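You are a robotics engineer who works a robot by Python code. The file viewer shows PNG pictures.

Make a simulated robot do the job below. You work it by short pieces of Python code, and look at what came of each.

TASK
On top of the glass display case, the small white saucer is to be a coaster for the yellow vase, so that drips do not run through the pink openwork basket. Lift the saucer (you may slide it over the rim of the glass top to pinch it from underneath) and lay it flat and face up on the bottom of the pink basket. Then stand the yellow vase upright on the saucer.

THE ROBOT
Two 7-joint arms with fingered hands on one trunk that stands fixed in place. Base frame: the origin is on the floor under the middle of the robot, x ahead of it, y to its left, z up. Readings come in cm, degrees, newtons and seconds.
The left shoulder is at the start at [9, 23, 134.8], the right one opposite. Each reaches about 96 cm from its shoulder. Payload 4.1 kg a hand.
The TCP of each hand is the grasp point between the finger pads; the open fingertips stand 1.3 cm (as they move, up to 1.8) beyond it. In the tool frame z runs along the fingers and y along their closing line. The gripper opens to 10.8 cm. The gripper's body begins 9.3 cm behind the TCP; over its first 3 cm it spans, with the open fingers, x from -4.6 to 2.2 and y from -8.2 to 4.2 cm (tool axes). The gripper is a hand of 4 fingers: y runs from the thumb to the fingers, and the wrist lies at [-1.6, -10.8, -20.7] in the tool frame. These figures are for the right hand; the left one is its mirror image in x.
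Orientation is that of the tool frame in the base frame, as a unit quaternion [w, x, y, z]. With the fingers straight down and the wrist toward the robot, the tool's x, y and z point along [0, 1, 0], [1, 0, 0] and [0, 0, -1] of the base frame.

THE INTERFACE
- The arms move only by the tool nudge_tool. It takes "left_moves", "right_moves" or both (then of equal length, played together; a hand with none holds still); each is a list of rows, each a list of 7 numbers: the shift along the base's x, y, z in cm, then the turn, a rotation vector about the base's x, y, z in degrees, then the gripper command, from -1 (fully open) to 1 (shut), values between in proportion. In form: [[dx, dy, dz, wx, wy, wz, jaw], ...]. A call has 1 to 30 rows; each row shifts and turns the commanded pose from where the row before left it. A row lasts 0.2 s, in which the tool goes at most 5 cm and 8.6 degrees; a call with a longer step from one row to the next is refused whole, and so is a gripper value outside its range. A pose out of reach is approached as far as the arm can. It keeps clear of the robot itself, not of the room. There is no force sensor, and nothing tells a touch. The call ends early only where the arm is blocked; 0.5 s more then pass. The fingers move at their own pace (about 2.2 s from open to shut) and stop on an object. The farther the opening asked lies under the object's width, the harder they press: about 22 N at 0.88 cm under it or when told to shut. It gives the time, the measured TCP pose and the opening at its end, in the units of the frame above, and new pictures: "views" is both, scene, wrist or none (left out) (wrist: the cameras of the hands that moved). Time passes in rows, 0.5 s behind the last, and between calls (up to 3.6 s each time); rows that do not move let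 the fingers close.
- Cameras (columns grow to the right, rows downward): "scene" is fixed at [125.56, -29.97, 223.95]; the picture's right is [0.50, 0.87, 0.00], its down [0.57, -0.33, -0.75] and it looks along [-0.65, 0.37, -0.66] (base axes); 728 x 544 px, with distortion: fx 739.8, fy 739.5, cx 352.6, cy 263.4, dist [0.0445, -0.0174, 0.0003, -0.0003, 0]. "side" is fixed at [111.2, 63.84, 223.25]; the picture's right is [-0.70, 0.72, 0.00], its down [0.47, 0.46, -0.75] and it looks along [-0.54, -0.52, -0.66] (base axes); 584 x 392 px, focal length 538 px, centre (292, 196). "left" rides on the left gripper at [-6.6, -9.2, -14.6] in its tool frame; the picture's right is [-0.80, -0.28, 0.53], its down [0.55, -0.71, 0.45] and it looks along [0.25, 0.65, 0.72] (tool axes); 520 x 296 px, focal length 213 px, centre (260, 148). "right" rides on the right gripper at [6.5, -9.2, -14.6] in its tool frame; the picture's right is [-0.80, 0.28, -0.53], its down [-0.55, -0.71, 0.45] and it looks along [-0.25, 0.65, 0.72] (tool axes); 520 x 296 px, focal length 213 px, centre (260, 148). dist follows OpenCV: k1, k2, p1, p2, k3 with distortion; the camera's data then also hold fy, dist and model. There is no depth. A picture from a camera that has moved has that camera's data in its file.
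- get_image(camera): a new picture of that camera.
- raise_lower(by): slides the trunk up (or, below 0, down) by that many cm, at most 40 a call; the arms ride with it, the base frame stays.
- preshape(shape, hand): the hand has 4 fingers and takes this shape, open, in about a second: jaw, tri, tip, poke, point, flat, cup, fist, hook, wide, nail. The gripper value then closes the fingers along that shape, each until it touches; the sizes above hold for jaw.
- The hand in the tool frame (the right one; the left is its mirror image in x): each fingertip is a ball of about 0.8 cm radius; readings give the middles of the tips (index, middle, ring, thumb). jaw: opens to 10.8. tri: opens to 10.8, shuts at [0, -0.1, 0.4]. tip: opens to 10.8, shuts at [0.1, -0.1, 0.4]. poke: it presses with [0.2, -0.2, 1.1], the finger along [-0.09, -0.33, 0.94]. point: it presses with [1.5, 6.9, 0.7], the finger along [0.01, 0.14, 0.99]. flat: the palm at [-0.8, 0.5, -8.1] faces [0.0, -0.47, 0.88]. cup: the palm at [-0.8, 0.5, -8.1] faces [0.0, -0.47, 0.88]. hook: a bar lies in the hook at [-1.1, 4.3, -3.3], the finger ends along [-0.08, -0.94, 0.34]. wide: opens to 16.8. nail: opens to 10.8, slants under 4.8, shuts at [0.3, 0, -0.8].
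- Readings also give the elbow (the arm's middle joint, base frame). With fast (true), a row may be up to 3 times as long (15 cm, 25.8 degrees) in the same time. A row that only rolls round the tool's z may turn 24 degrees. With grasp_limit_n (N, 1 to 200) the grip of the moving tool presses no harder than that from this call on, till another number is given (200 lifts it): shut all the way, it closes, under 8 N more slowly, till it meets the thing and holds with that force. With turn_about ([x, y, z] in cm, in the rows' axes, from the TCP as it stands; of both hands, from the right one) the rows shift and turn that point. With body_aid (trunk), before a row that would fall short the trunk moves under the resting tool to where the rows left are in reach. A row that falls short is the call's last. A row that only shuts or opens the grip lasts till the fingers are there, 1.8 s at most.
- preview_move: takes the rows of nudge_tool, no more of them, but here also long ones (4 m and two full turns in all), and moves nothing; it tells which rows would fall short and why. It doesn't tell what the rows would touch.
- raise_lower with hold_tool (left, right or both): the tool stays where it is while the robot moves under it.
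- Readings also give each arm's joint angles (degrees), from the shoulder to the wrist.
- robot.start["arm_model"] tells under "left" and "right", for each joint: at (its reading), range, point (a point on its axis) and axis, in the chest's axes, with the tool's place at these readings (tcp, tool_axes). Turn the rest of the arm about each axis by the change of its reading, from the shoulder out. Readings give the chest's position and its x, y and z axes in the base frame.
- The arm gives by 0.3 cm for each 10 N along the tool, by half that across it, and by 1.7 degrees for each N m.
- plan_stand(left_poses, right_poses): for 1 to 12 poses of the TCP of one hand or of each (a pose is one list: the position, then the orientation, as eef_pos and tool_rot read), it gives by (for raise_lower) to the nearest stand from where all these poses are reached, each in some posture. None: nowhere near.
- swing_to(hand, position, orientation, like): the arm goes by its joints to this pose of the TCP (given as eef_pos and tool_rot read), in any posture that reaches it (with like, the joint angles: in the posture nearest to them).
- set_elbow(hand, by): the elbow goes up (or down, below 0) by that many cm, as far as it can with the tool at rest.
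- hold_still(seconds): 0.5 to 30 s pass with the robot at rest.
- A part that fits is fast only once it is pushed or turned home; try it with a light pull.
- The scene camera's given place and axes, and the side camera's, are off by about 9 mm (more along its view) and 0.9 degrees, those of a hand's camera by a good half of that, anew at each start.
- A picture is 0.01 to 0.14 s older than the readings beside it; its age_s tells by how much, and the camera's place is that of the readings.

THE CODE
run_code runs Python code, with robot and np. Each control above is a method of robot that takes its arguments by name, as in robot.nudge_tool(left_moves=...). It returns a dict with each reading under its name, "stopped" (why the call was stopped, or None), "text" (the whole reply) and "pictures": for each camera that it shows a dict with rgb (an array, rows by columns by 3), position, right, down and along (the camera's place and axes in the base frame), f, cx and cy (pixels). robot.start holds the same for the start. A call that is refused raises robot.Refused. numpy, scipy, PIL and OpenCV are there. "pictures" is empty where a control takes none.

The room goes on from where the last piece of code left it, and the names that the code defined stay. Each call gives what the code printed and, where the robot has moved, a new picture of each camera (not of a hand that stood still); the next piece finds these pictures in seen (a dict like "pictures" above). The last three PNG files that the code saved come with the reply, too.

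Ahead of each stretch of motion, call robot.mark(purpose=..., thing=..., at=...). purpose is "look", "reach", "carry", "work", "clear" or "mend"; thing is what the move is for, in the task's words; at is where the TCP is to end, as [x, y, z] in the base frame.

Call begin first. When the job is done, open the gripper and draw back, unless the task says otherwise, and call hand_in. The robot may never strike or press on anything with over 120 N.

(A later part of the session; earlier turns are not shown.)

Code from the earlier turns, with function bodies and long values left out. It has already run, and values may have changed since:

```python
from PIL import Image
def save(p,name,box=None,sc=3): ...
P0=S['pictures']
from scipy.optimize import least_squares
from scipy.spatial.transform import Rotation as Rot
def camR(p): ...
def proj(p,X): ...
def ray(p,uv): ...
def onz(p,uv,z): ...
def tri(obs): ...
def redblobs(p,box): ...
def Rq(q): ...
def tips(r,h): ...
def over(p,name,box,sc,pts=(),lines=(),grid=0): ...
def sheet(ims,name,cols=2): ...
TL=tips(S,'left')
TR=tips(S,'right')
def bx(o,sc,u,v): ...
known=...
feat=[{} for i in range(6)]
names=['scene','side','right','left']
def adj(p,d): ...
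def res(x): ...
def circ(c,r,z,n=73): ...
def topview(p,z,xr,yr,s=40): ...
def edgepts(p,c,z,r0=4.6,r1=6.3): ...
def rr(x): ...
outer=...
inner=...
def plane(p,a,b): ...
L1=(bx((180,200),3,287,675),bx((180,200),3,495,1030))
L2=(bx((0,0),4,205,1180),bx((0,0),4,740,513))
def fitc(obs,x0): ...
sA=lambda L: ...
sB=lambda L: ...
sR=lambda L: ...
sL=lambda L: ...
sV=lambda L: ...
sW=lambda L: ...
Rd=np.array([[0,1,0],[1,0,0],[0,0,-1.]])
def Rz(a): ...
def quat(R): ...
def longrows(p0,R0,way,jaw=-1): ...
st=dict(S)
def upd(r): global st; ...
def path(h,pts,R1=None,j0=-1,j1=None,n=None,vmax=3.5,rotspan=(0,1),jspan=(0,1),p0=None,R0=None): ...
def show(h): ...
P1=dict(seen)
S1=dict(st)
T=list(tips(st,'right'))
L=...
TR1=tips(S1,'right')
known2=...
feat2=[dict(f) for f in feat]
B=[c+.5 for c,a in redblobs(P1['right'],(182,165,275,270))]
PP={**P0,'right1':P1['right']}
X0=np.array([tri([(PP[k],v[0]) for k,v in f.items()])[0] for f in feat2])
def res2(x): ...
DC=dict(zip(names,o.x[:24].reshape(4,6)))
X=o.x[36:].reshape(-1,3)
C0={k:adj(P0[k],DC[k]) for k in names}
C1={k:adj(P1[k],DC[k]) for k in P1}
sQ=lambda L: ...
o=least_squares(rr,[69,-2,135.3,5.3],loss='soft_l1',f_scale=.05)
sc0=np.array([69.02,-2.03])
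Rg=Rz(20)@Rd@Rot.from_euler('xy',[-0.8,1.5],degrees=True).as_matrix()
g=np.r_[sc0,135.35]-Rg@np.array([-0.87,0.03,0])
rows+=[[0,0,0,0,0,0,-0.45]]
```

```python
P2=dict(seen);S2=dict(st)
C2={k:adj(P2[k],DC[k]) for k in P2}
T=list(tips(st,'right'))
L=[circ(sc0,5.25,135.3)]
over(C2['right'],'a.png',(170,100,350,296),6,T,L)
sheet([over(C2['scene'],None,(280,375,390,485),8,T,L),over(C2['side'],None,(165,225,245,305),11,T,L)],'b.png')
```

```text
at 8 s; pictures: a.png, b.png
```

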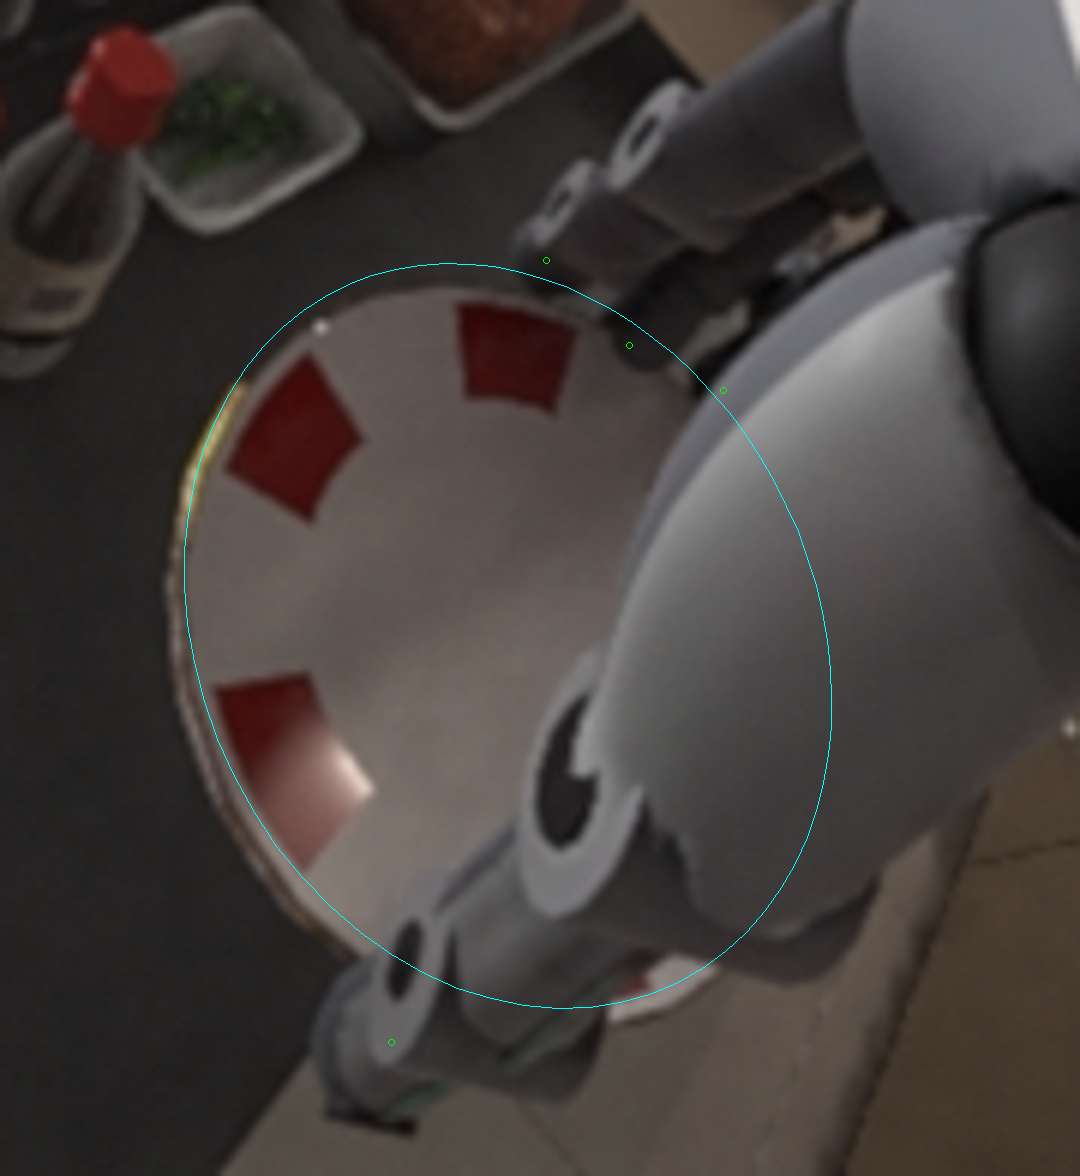

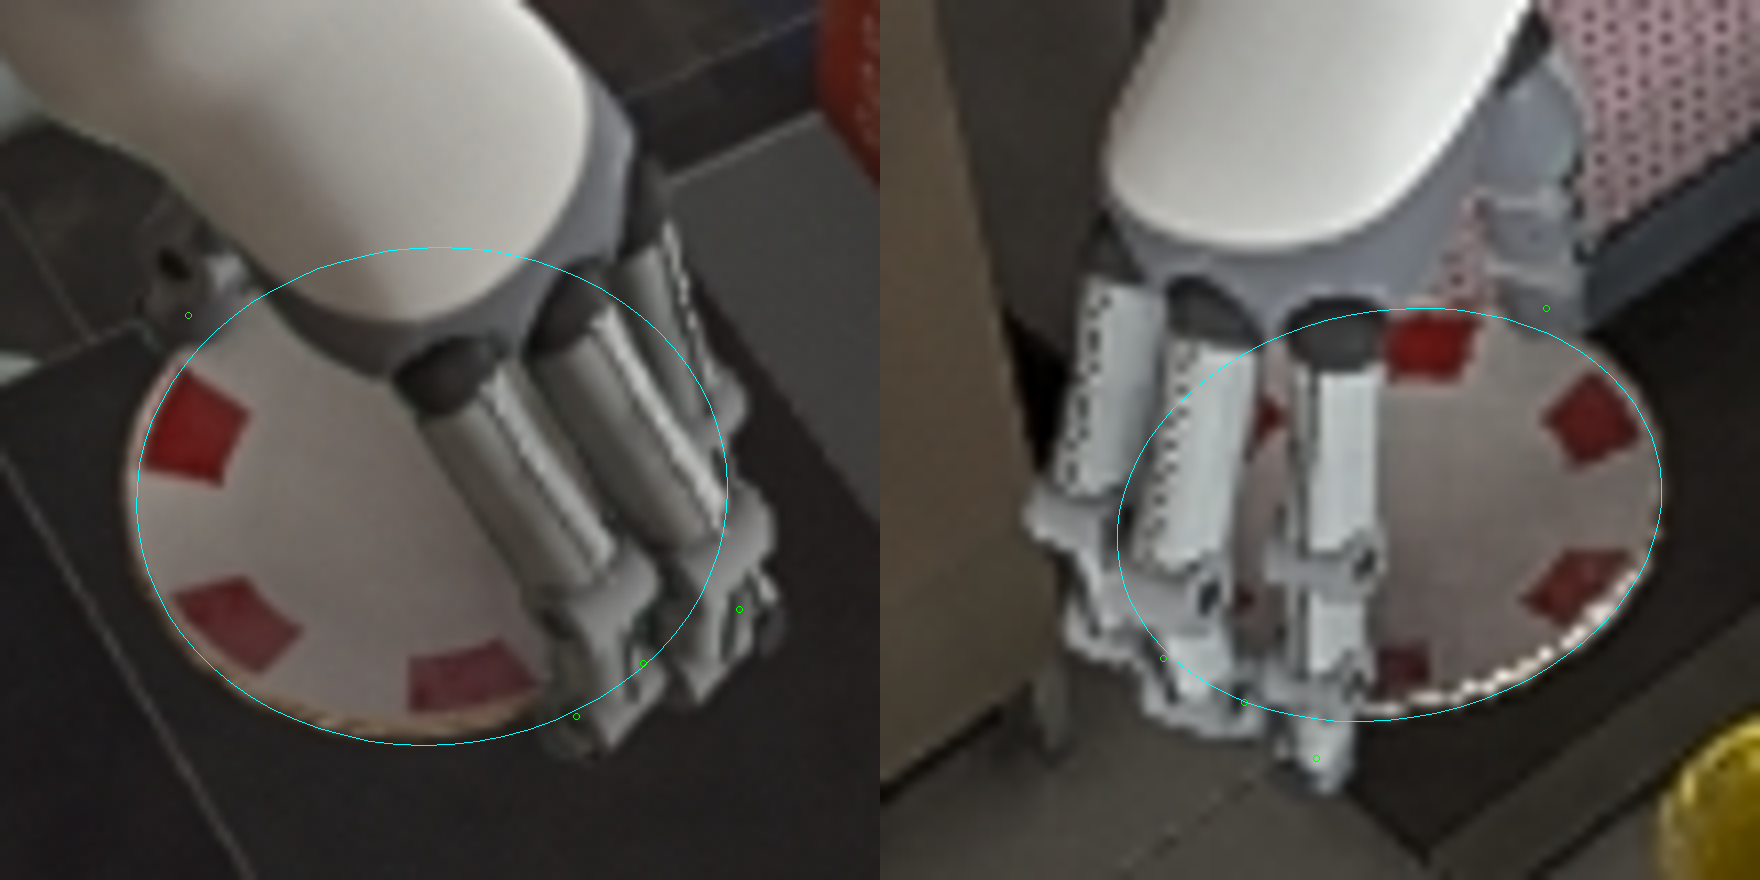

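```python
def bright(p,gam=.55):
    q=dict(p); q['rgb']=(255*(p['rgb']/255.)**gam).astype(np.uint8); return q
over(bright(C2['right']),'a.png',(235,115,315,185),14,T,[])
# saucer model: patch corners
def ang(u,z): 
    w=onz(C0['scene'],bx((270,385),9,*u),z)[:2]-sc0; return np.degrees(np.arctan2(w[1],w[0])),np.linalg.norm(w)
print([np.round(ang(u,135.28),2) for u in outer]);print([np.round(ang(u,134.85),2) for u in inner])
```

```text
[array([177.59,   4.88]), array([150.46,   4.87]), array([117.25,   4.87]), array([91.16,  4.84]), array([57.13,  4.82]), array([30.49,  4.83]), array([-2.98,  4.82]), array([-29.98,   4.86]), array([-62.48,   4.84]), array([-89.58,   4.85]), array([-123.31,    4.85]), array([-149.29,    4.8 ])]
[array([177.48,   3.41]), array([150.73,   3.44]), array([118.36,   3.49]), array([90.63,  3.39]), array([57.81,  3.41]), array([30.53,  3.43]), array([-3.17,  3.44]), array([-30.29,   3.43]), array([-62.89,   3.43]), array([-89.82,   3.42]), array([-122.86,    3.45]), array([-148.3 ,    3.46])]
at 8 s; pictures: a.png
```

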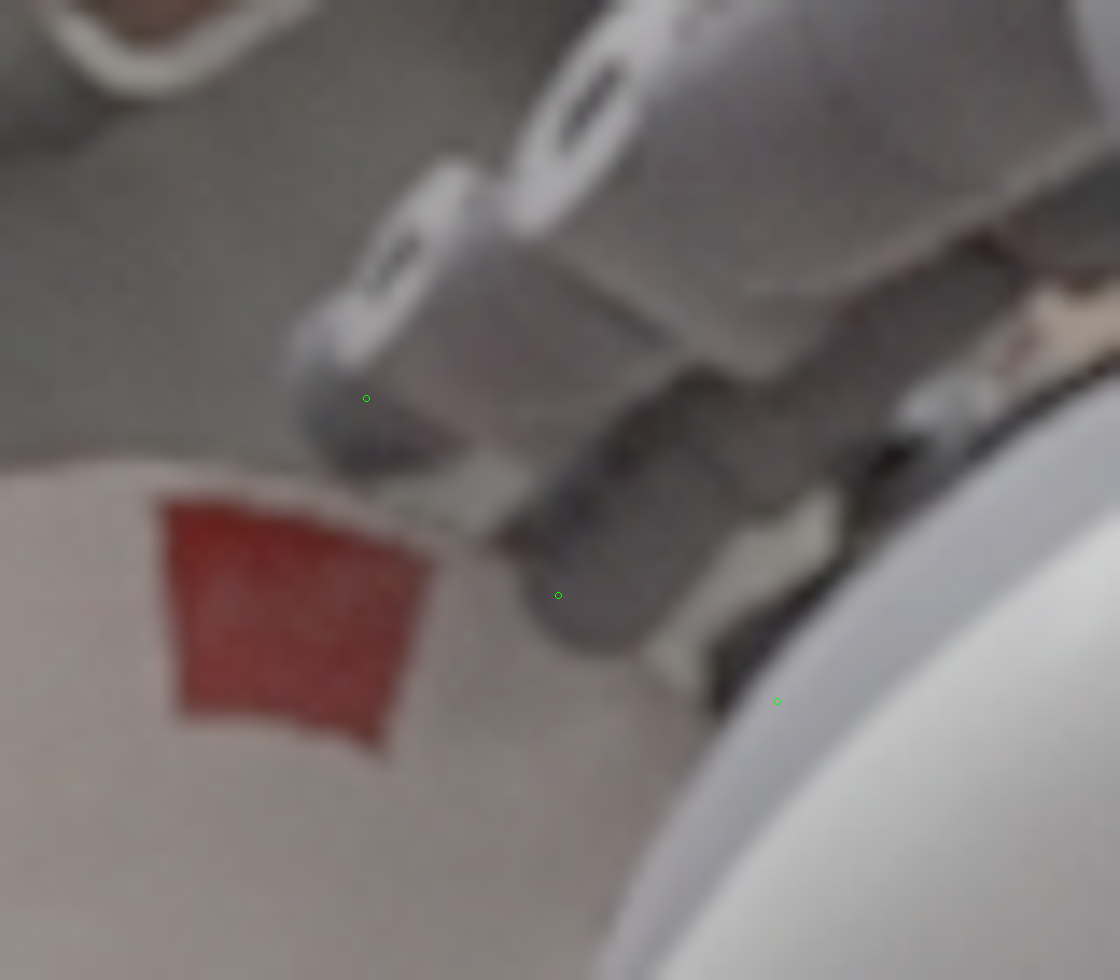

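```python
angs=[177.4,150.5,117.5,90.5,57.5,30.5,-2.8,-29.9,-62.6,-89.6,-122.8,-149.3]
MO=np.array([[4.84*np.cos(a),4.84*np.sin(a),0] for a in np.radians(angs)]); MI=np.array([[3.43*np.cos(a),3.43*np.sin(a),-.43] for a in np.radians(angs)])
MC=np.array([[4.12*np.cos(a),4.12*np.sin(a),-.21] for a in np.radians(np.arange(6)*60-16.1)])
def sauc(x,M): return M@Rot.from_rotvec(np.radians(x[3:])).as_matrix().T+x[:3]
def fitsaucer(obs,x0):
    # obs: (cam, uv, model set); nearest match then refine
    x=np.array(x0,float)
    for it in range(3):
        m=[M[np.argmin(np.linalg.norm(proj(p,sauc(x,M))-uv,axis=1))] for p,uv,M in obs]
        f=lambda x:np.concatenate([proj(p,sauc(x,mm[None]))[0]-uv for (p,uv,M),mm in zip(obs,m)])
        o=least_squares(f,x,loss='soft_l1');x=o.x
    return x,np.std(f(x))
oR=[(C2['right'],bx((170,100),6,*u),MO) for u in [(457,303),(577,326),(310,351),(225,468),(214,689)]]+[(C2['right'],bx((170,100),6,*u),MI) for u in [(465,398),(556,413),(363,438),(314,523),(310,672)]]
oS=[(C2['scene'],bx((280,375),8,*u),MO) for u in [(187,370),(143,468),(174,597),(260,675),(408,713),(538,686)]]+[(C2['scene'],bx((280,375),8,*u),MI) for u in [(249,415),(222,486),(246,576),(301,631),(409,658),(502,640)]]
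oD=[(C2['side'],bx((165,225),11,u[0]-880,u[1]),MO) for u in [(1595,370),(1640,435),(1632,550)]]+[(C2['side'],bx((165,225),11,u[0]-880,u[1]),MI) for u in [(1541,420),(1578,468),(1572,553),(1522,602),(1462,380),(1387,378)]]
x0=[69,-2,135.28,0,0,0]
for ob in (oR,oS,oS+oD,oR+oS+oD):
    x,s=fitsaucer(ob,x0);print(x,s)
    Tl=(tips(st,'right')-x[:3])@Rot.from_rotvec(np.radians(x[3:])).as_matrix()
    print('  tips r',np.linalg.norm(Tl[:,:2],axis=1),'z',Tl[:,2])
```

```text
[ 68.59  -2.15 135.49  -0.45   0.43   0.26] 0.23594828616024552
  tips r [6.32 5.52 5.83 5.54] z [-0.44 -0.44 -0.06 -0.46]
[ 68.53  -2.15 135.03  -0.8   -0.22   0.55] 0.1829522455097865
  tips r [6.37 5.57 5.89 5.49] z [-0.02 -0.03  0.33  0.05]
[ 68.62  -2.2  135.2   -0.32   0.03   0.61] 0.24263838749237954
  tips r [6.32 5.5  5.8  5.56] z [-0.2  -0.2   0.18 -0.14]
[ 68.67  -2.17 135.29   0.77  -0.2    0.18] 0.2963043802386504
  tips r [6.26 5.44 5.76 5.61] z [-0.38 -0.33  0.07 -0.16]
at 8 s; pictures: none, as the robot has not moved
```

```python
bk=np.array([45.87,8.15])
robot.mark(purpose='carry',thing='small white saucer',at=[45.4,8.9,135.9])
r=upd(robot.nudge_tool(right_moves=[[0,0,dz,0,0,0,1] for dz in (0.2,0.4,0.6,0.5,0.3)],views='both'));show('right')
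P3=r['pictures'];C3={k:adj(P3[k],DC[k]) for k in P3}
T=list(tips(st,'right'))
L=[circ((68.62,-2.18),5.2,137.3)]
over(C3['right'],'a.png',(170,100,350,296),6,T,L)
sheet([over(C3['scene'],None,(280,365,390,475),8,T,L)]+([over(C3['side'],None,(165,220,245,300),11,T,L)] if 'side' in C3 else []),'b.png')
```

```text
right t 9.3 pos [68.61, -1.19, 137.37] rot [-0.006, 0.573, 0.819, 0.013] open 8.75 stopped None
 tips tool [[0.8, 5.26, 0.63], [-1.04, 4.4, 0.43], [-2.81, 4.96, 0.15], [-0.62, -4.9, 0.33]]
 tips base [[73.28, 1.38, 136.84], [73.1, -0.65, 136.98], [74.23, -2.13, 137.22], [64.22, -3.44, 136.95]]
 joints [117.3, 49.8, -87.9, 98.7, 90.8, -62.6, 59.0] elbow [39.17, -35.74, 155.32] chest [0.48, 0.21, 131.9]
at 9 s; pictures: scene, right, side, a.png, b.png
```

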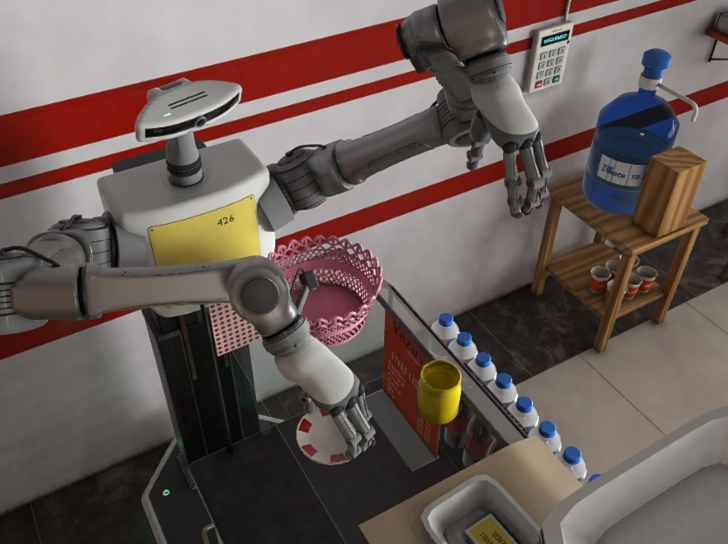

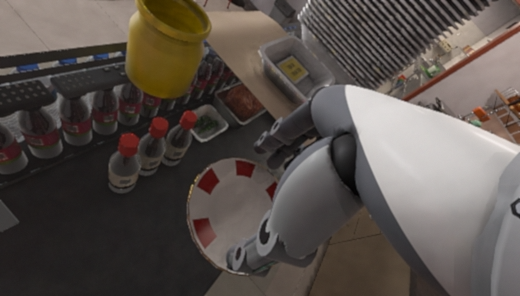

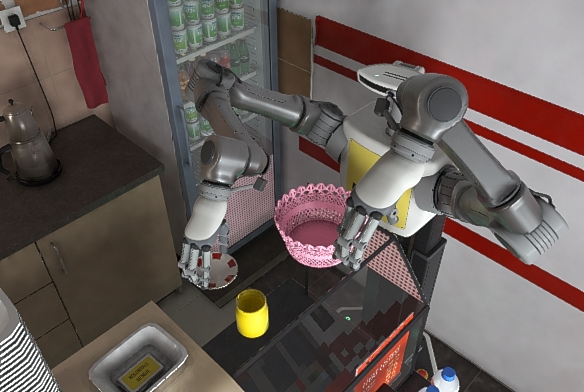

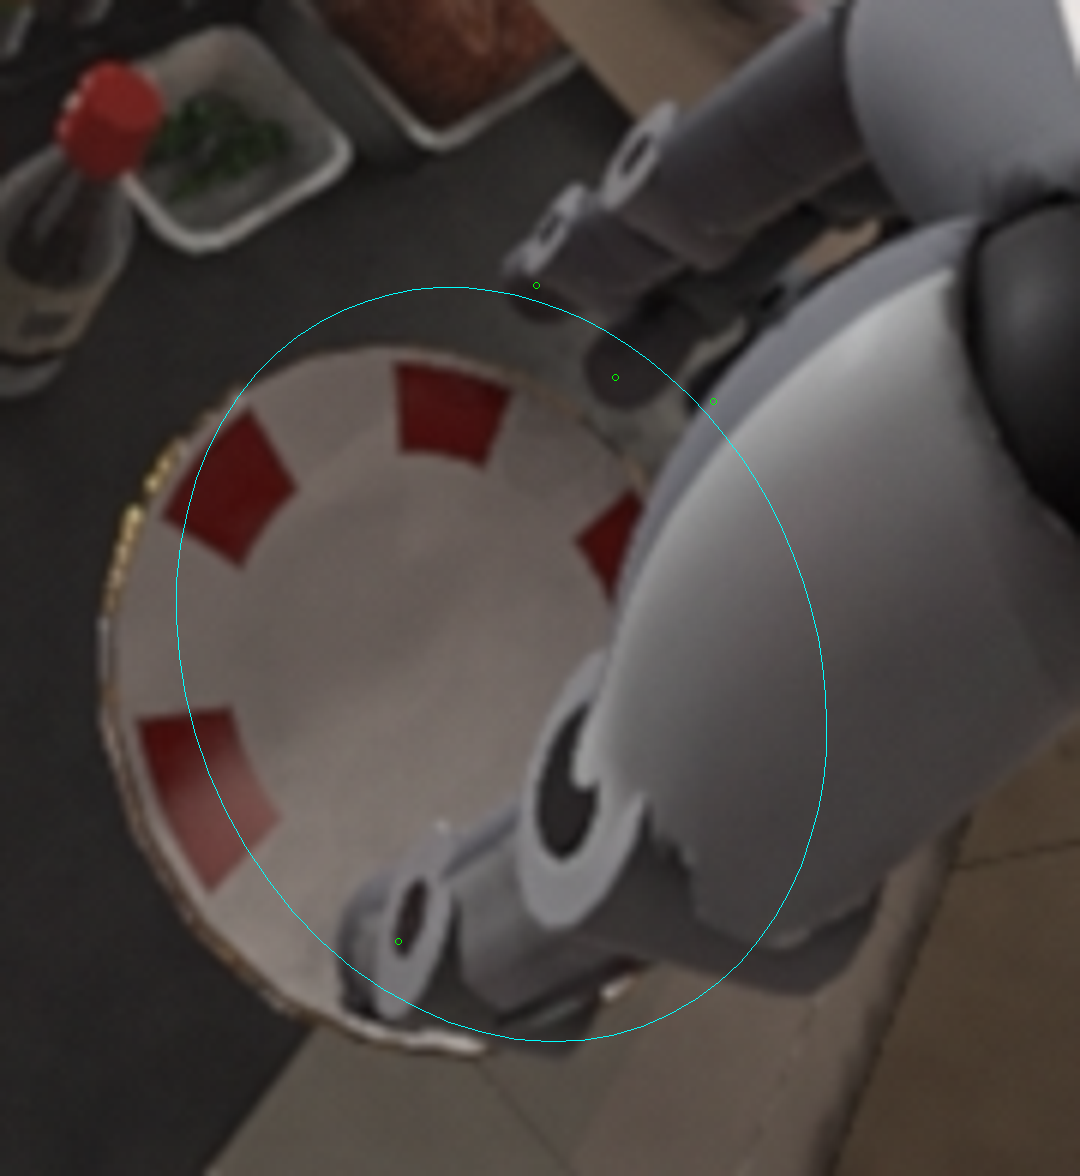

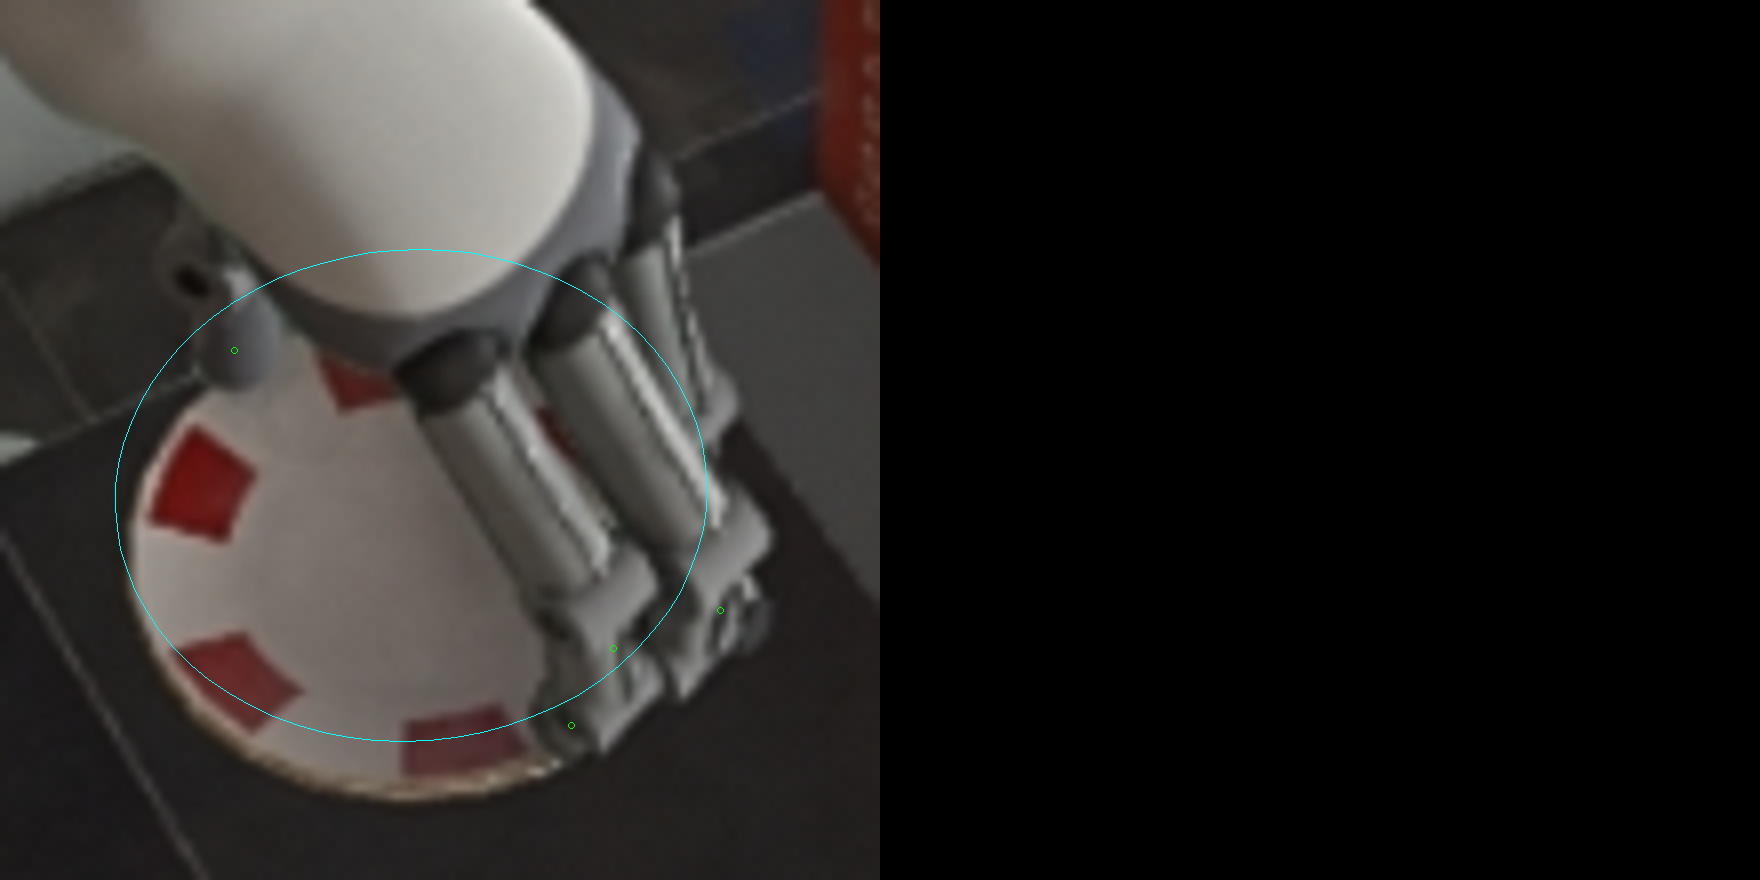

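```python
S3=dict(st)
g1=robot.get_image(camera='right'); print(g1['text'])
P4={'right':g1['pictures']['right'],'scene':robot.get_image(camera='scene')['pictures']['scene'],'side':robot.get_image(camera='side')['pictures']['side']}
C4={k:adj(P4[k],DC[k]) for k in P4}
L=[circ((68.62,-2.18),5.2,135.3)]
over(C4['right'],'a.png',(170,100,350,296),6,[],L)
sheet([over(C4['scene'],None,(280,365,390,475),8,[],L),over(C4['side'],None,(165,220,245,300),11,[],L)],'b.png')
oR=[(C3['right'],bx((170,100),6,*u),MO) for u in [(394,362),(513,386),(251,408),(163,516),(135,719),(211,893),(636,490)]]+[(C3['right'],bx((170,100),6,*u),MI) for u in [(399,450),(486,467),(298,488),(242,568),(232,707),(278,820),(574,541)]]
oS=[(C3['scene'],bx((280,365),8,*u),MO) for u in [(196,424),(149,522),(174,654),(252,733),(401,777),(529,753)]]+[(C3['scene'],bx((280,365),8,*u),MI) for u in [(258,472),(228,544),(245,632),(303,691),(403,722),(500,703)]]
for ob in (oR,oS,oR+oS): print(fitsaucer(ob,x0))
```

```text
taken
(array([ 68.28,  -1.99, 135.51,   0.03,   0.44,  -2.06]), np.float64(0.23425579821703388))
(array([ 68.35,  -1.97, 135.23,   0.78,   0.12,  -1.98]), np.float64(0.18460541123684024))
(array([ 68.38,  -2.  , 135.3 ,   0.74,  -0.39,  -1.91]), np.float64(0.2546635318280082))
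at 12 s; pictures: a.png, b.png
```

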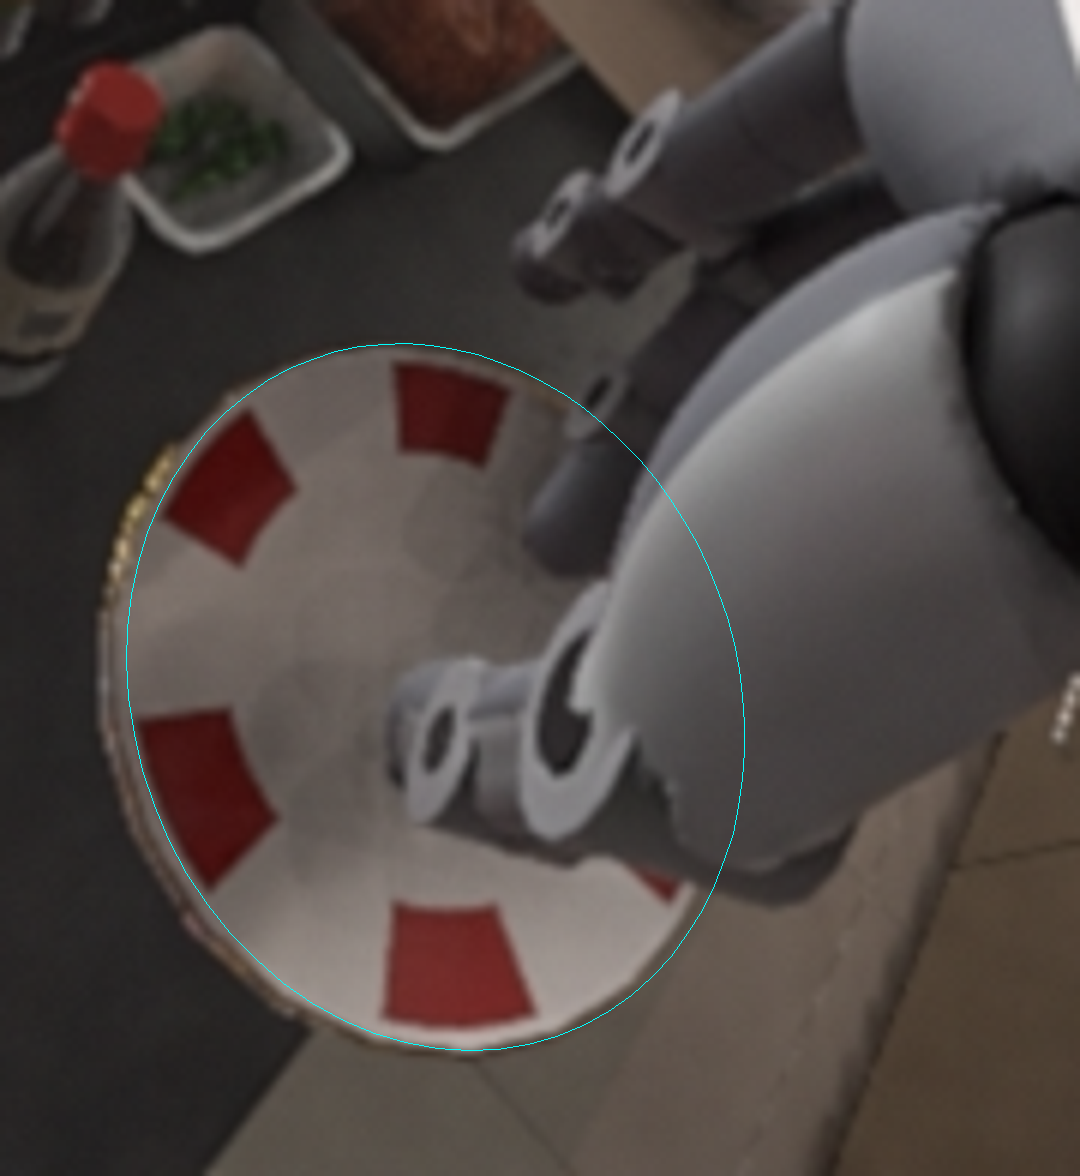

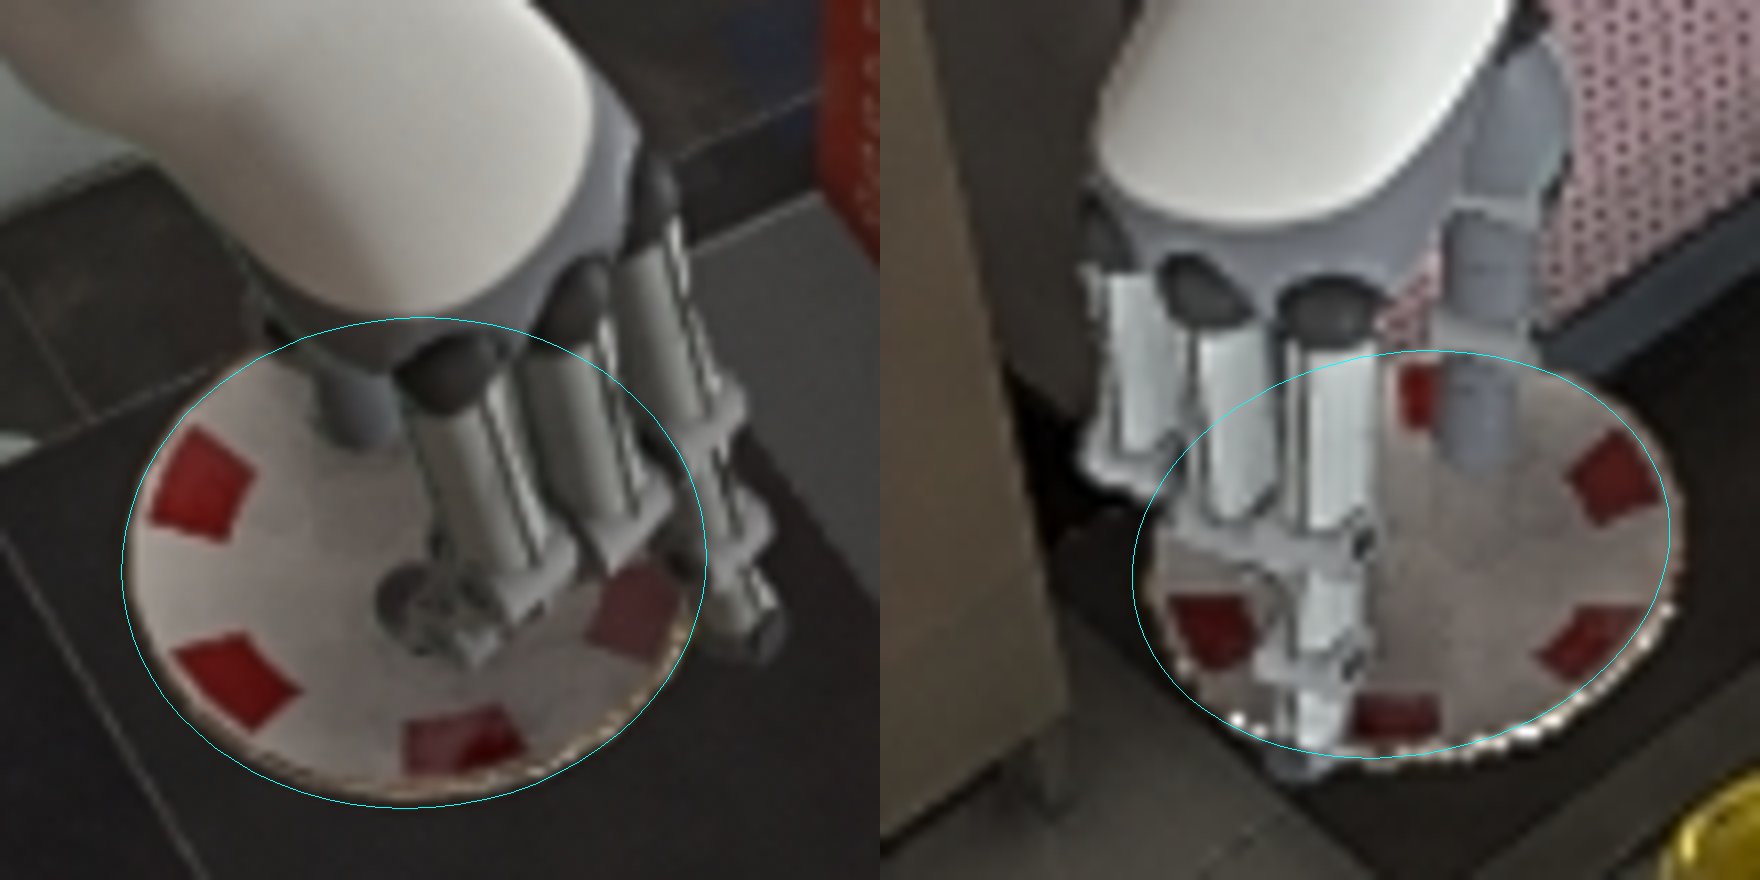

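```python
T2=list(tips(S2,'right'))
ims=[over(bright(C2['scene']),None,(288,398,323,433),20,T2,[]),over(bright(C2['side'],.8),None,(210,238,240,268),23,T2,[]),
     over(bright(C2['scene']),None,(335,440,385,480),14,T2,[]),over(bright(C2['side'],.8),None,(175,268,215,303),17,T2,[])]
sheet(ims,'a.png')
# cardboard edge and frame, rectified at three heights
ims=[]
for p in (C0['scene'],C0['side'],C1['right'],C0['left']):
    ims.append(Image.fromarray(topview(bright(p,.7),134.15,(60,90),(-12,28),18)))
sheet(ims,'b.png')
```

```text
at 12 s; pictures: a.png, b.png
```

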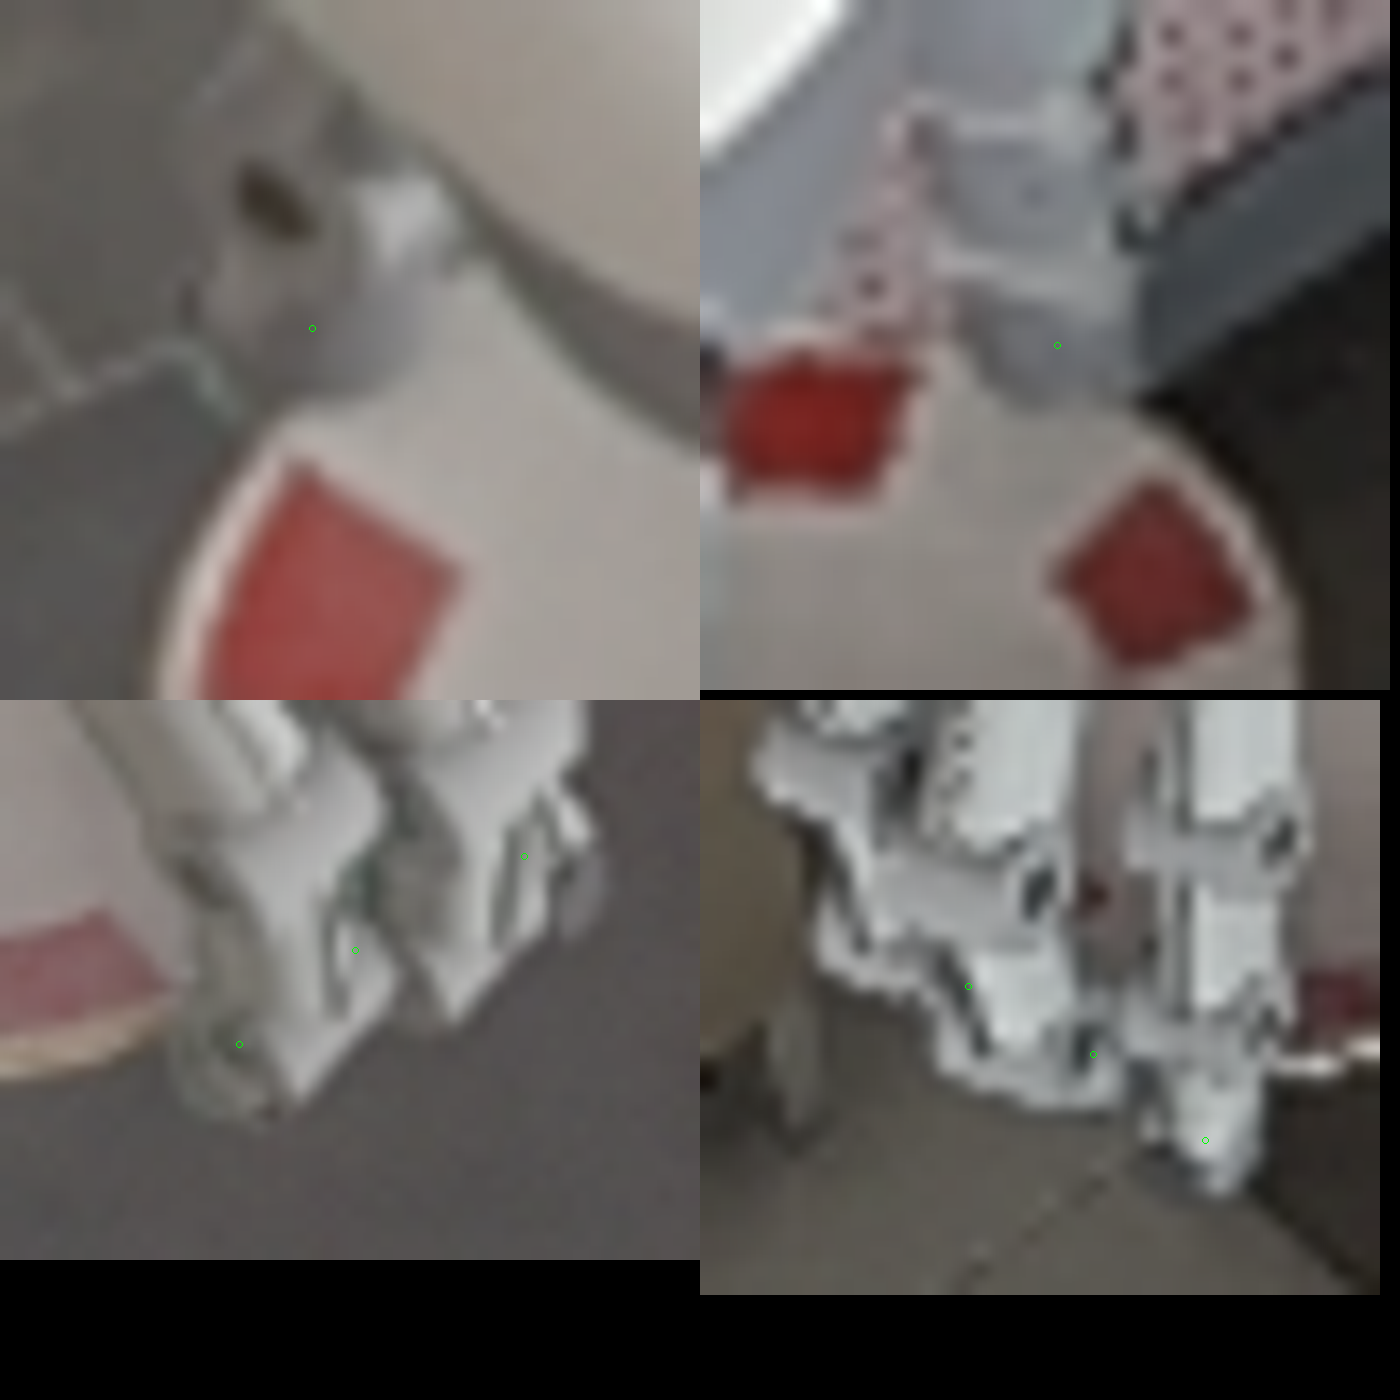

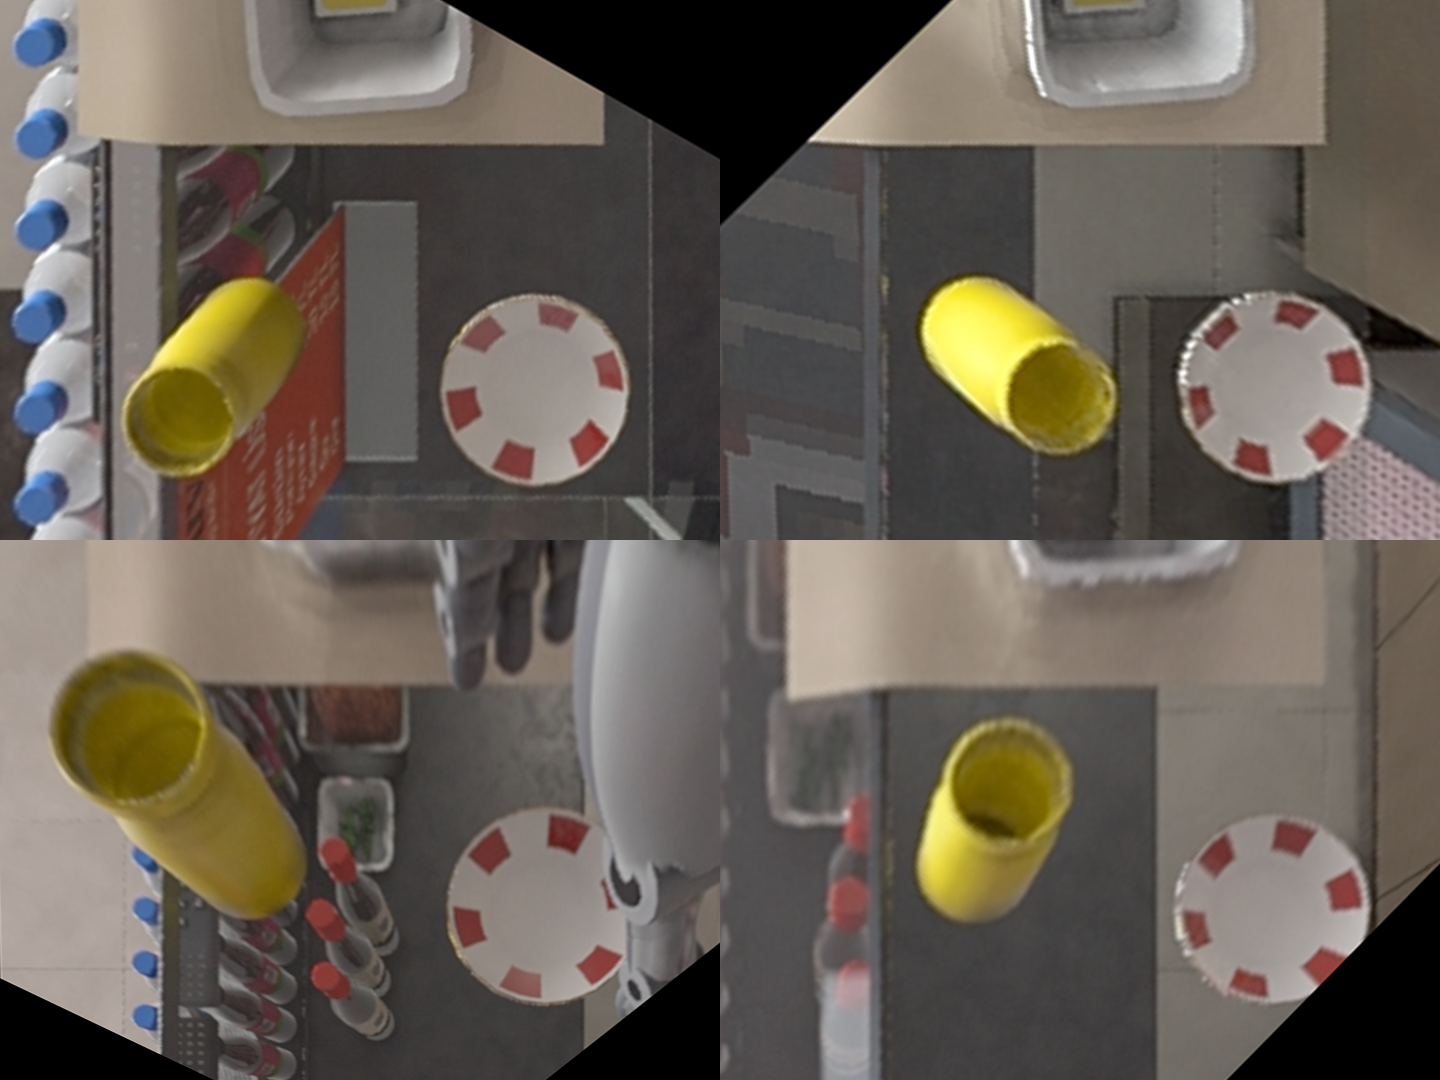

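```python
r=upd(robot.hold_still(seconds=0.5));show('right');print(r['text'])
```

```text
right t 14.0 pos [68.63, -1.2, 137.36] rot [-0.006, 0.573, 0.819, 0.013] open 2.18 stopped None
 tips tool [[0.76, 5.47, 0.58], [-0.92, 0.38, 0.34], [-2.78, 0.97, -0.07], [0.2, -0.56, 0.35]]
 tips base [[73.51, 1.4, 136.88], [69.3, -1.92, 137.0], [70.49, -3.48, 137.38], [68.04, -1.19, 137.01]]
 joints [117.3, 49.8, -87.9, 98.7, 90.7, -62.6, 59.0] elbow [39.13, -35.23, 155.29] chest [0.49, 0.21, 131.9]
t: 14.0
left_eef_pos: [59.62, 29.76, 161.44]
left_tool_rot: [0.0, 0.707, 0.707, -0.001]
left_opening: 10.77
left_shape: jaw
left_fingertips: [[-0.82, 6.09, 0.45], [0.97, 6.09, 0.38], [2.78, 6.25, -0.08], [0.68, -6.07, 0.23]]
left_joint angles: [115.1, 67.0, -50.0, 83.9, 89.9, -111.1, 43.9]
left_elbow: [31.99, 45.78, 155.78]
right_eef_pos: [68.63, -1.2, 137.36]
right_tool_rot: [-0.006, 0.573, 0.819, 0.013]
right_opening: 2.18
right_shape: wide
right_fingertips: [[0.76, 5.47, 0.58], [-0.92, 0.38, 0.34], [-2.78, 0.97, -0.07], [0.2, -0.56, 0.35]]
right_joint angles: [117.3, 49.8, -87.9, 98.7, 90.7, -62.6, 59.0]
right_elbow: [39.13, -35.23, 155.29]
trunk travel left (down, up): [-82.5, 11.5]
chest position: [0.49, 0.21, 131.9]
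chest axes: [[1.0, 0.0, -0.0043], [0.0, 1.0, -0.0008], [0.0043, 0.0008, 1.0]]
at 14 s; pictures: scene, right, side
```

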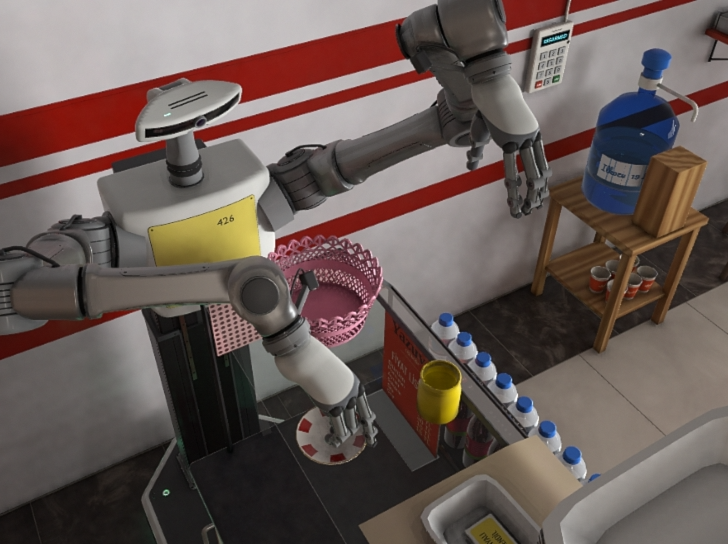

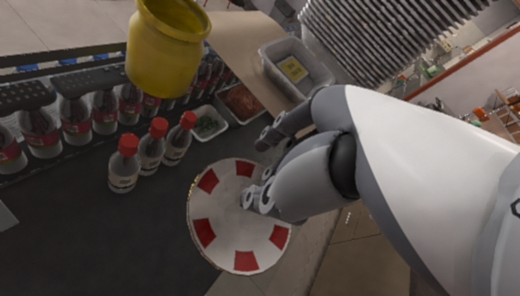

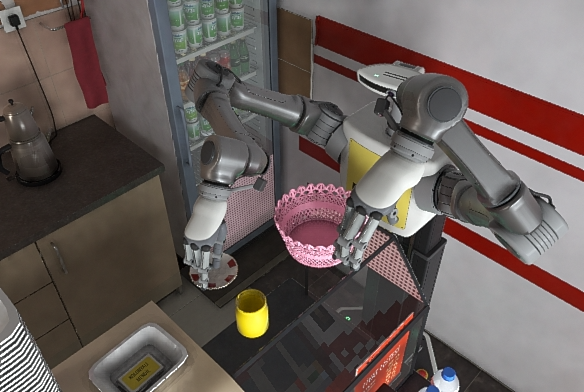

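```python
P5=dict(seen);S5=dict(st);C5={k:adj(P5[k],DC[k]) for k in P5}
T5=list(tips(S5,'right'))
sheet([over(bright(C5['scene'],.7),None,(310,390,390,460),10,T5,[]),over(bright(C5['side'],.9),None,(175,235,235,295),12,T5,[]),over(bright(C5['right'],.7),None,(225,95,325,235),5,T5,[]),
 over(bright(C1['right'],.7),None,(250,85,320,165),9,list(TR1),[])],'a.png')
sheet([over(bright(C0['left'],.7),None,(230,200,310,296),8,list(TL),[]),over(bright(C0['right'],.7),None,(210,200,290,296),8,list(TR),[]),over(bright(C0['side'],1),None,(165,75,240,130),10,list(TR),[]),over(bright(C0['scene'],.8),None,(495,170,560,225),12,list(TL),[])],'b.png')
```

```text
at 14 s; pictures: a.png, b.png
```

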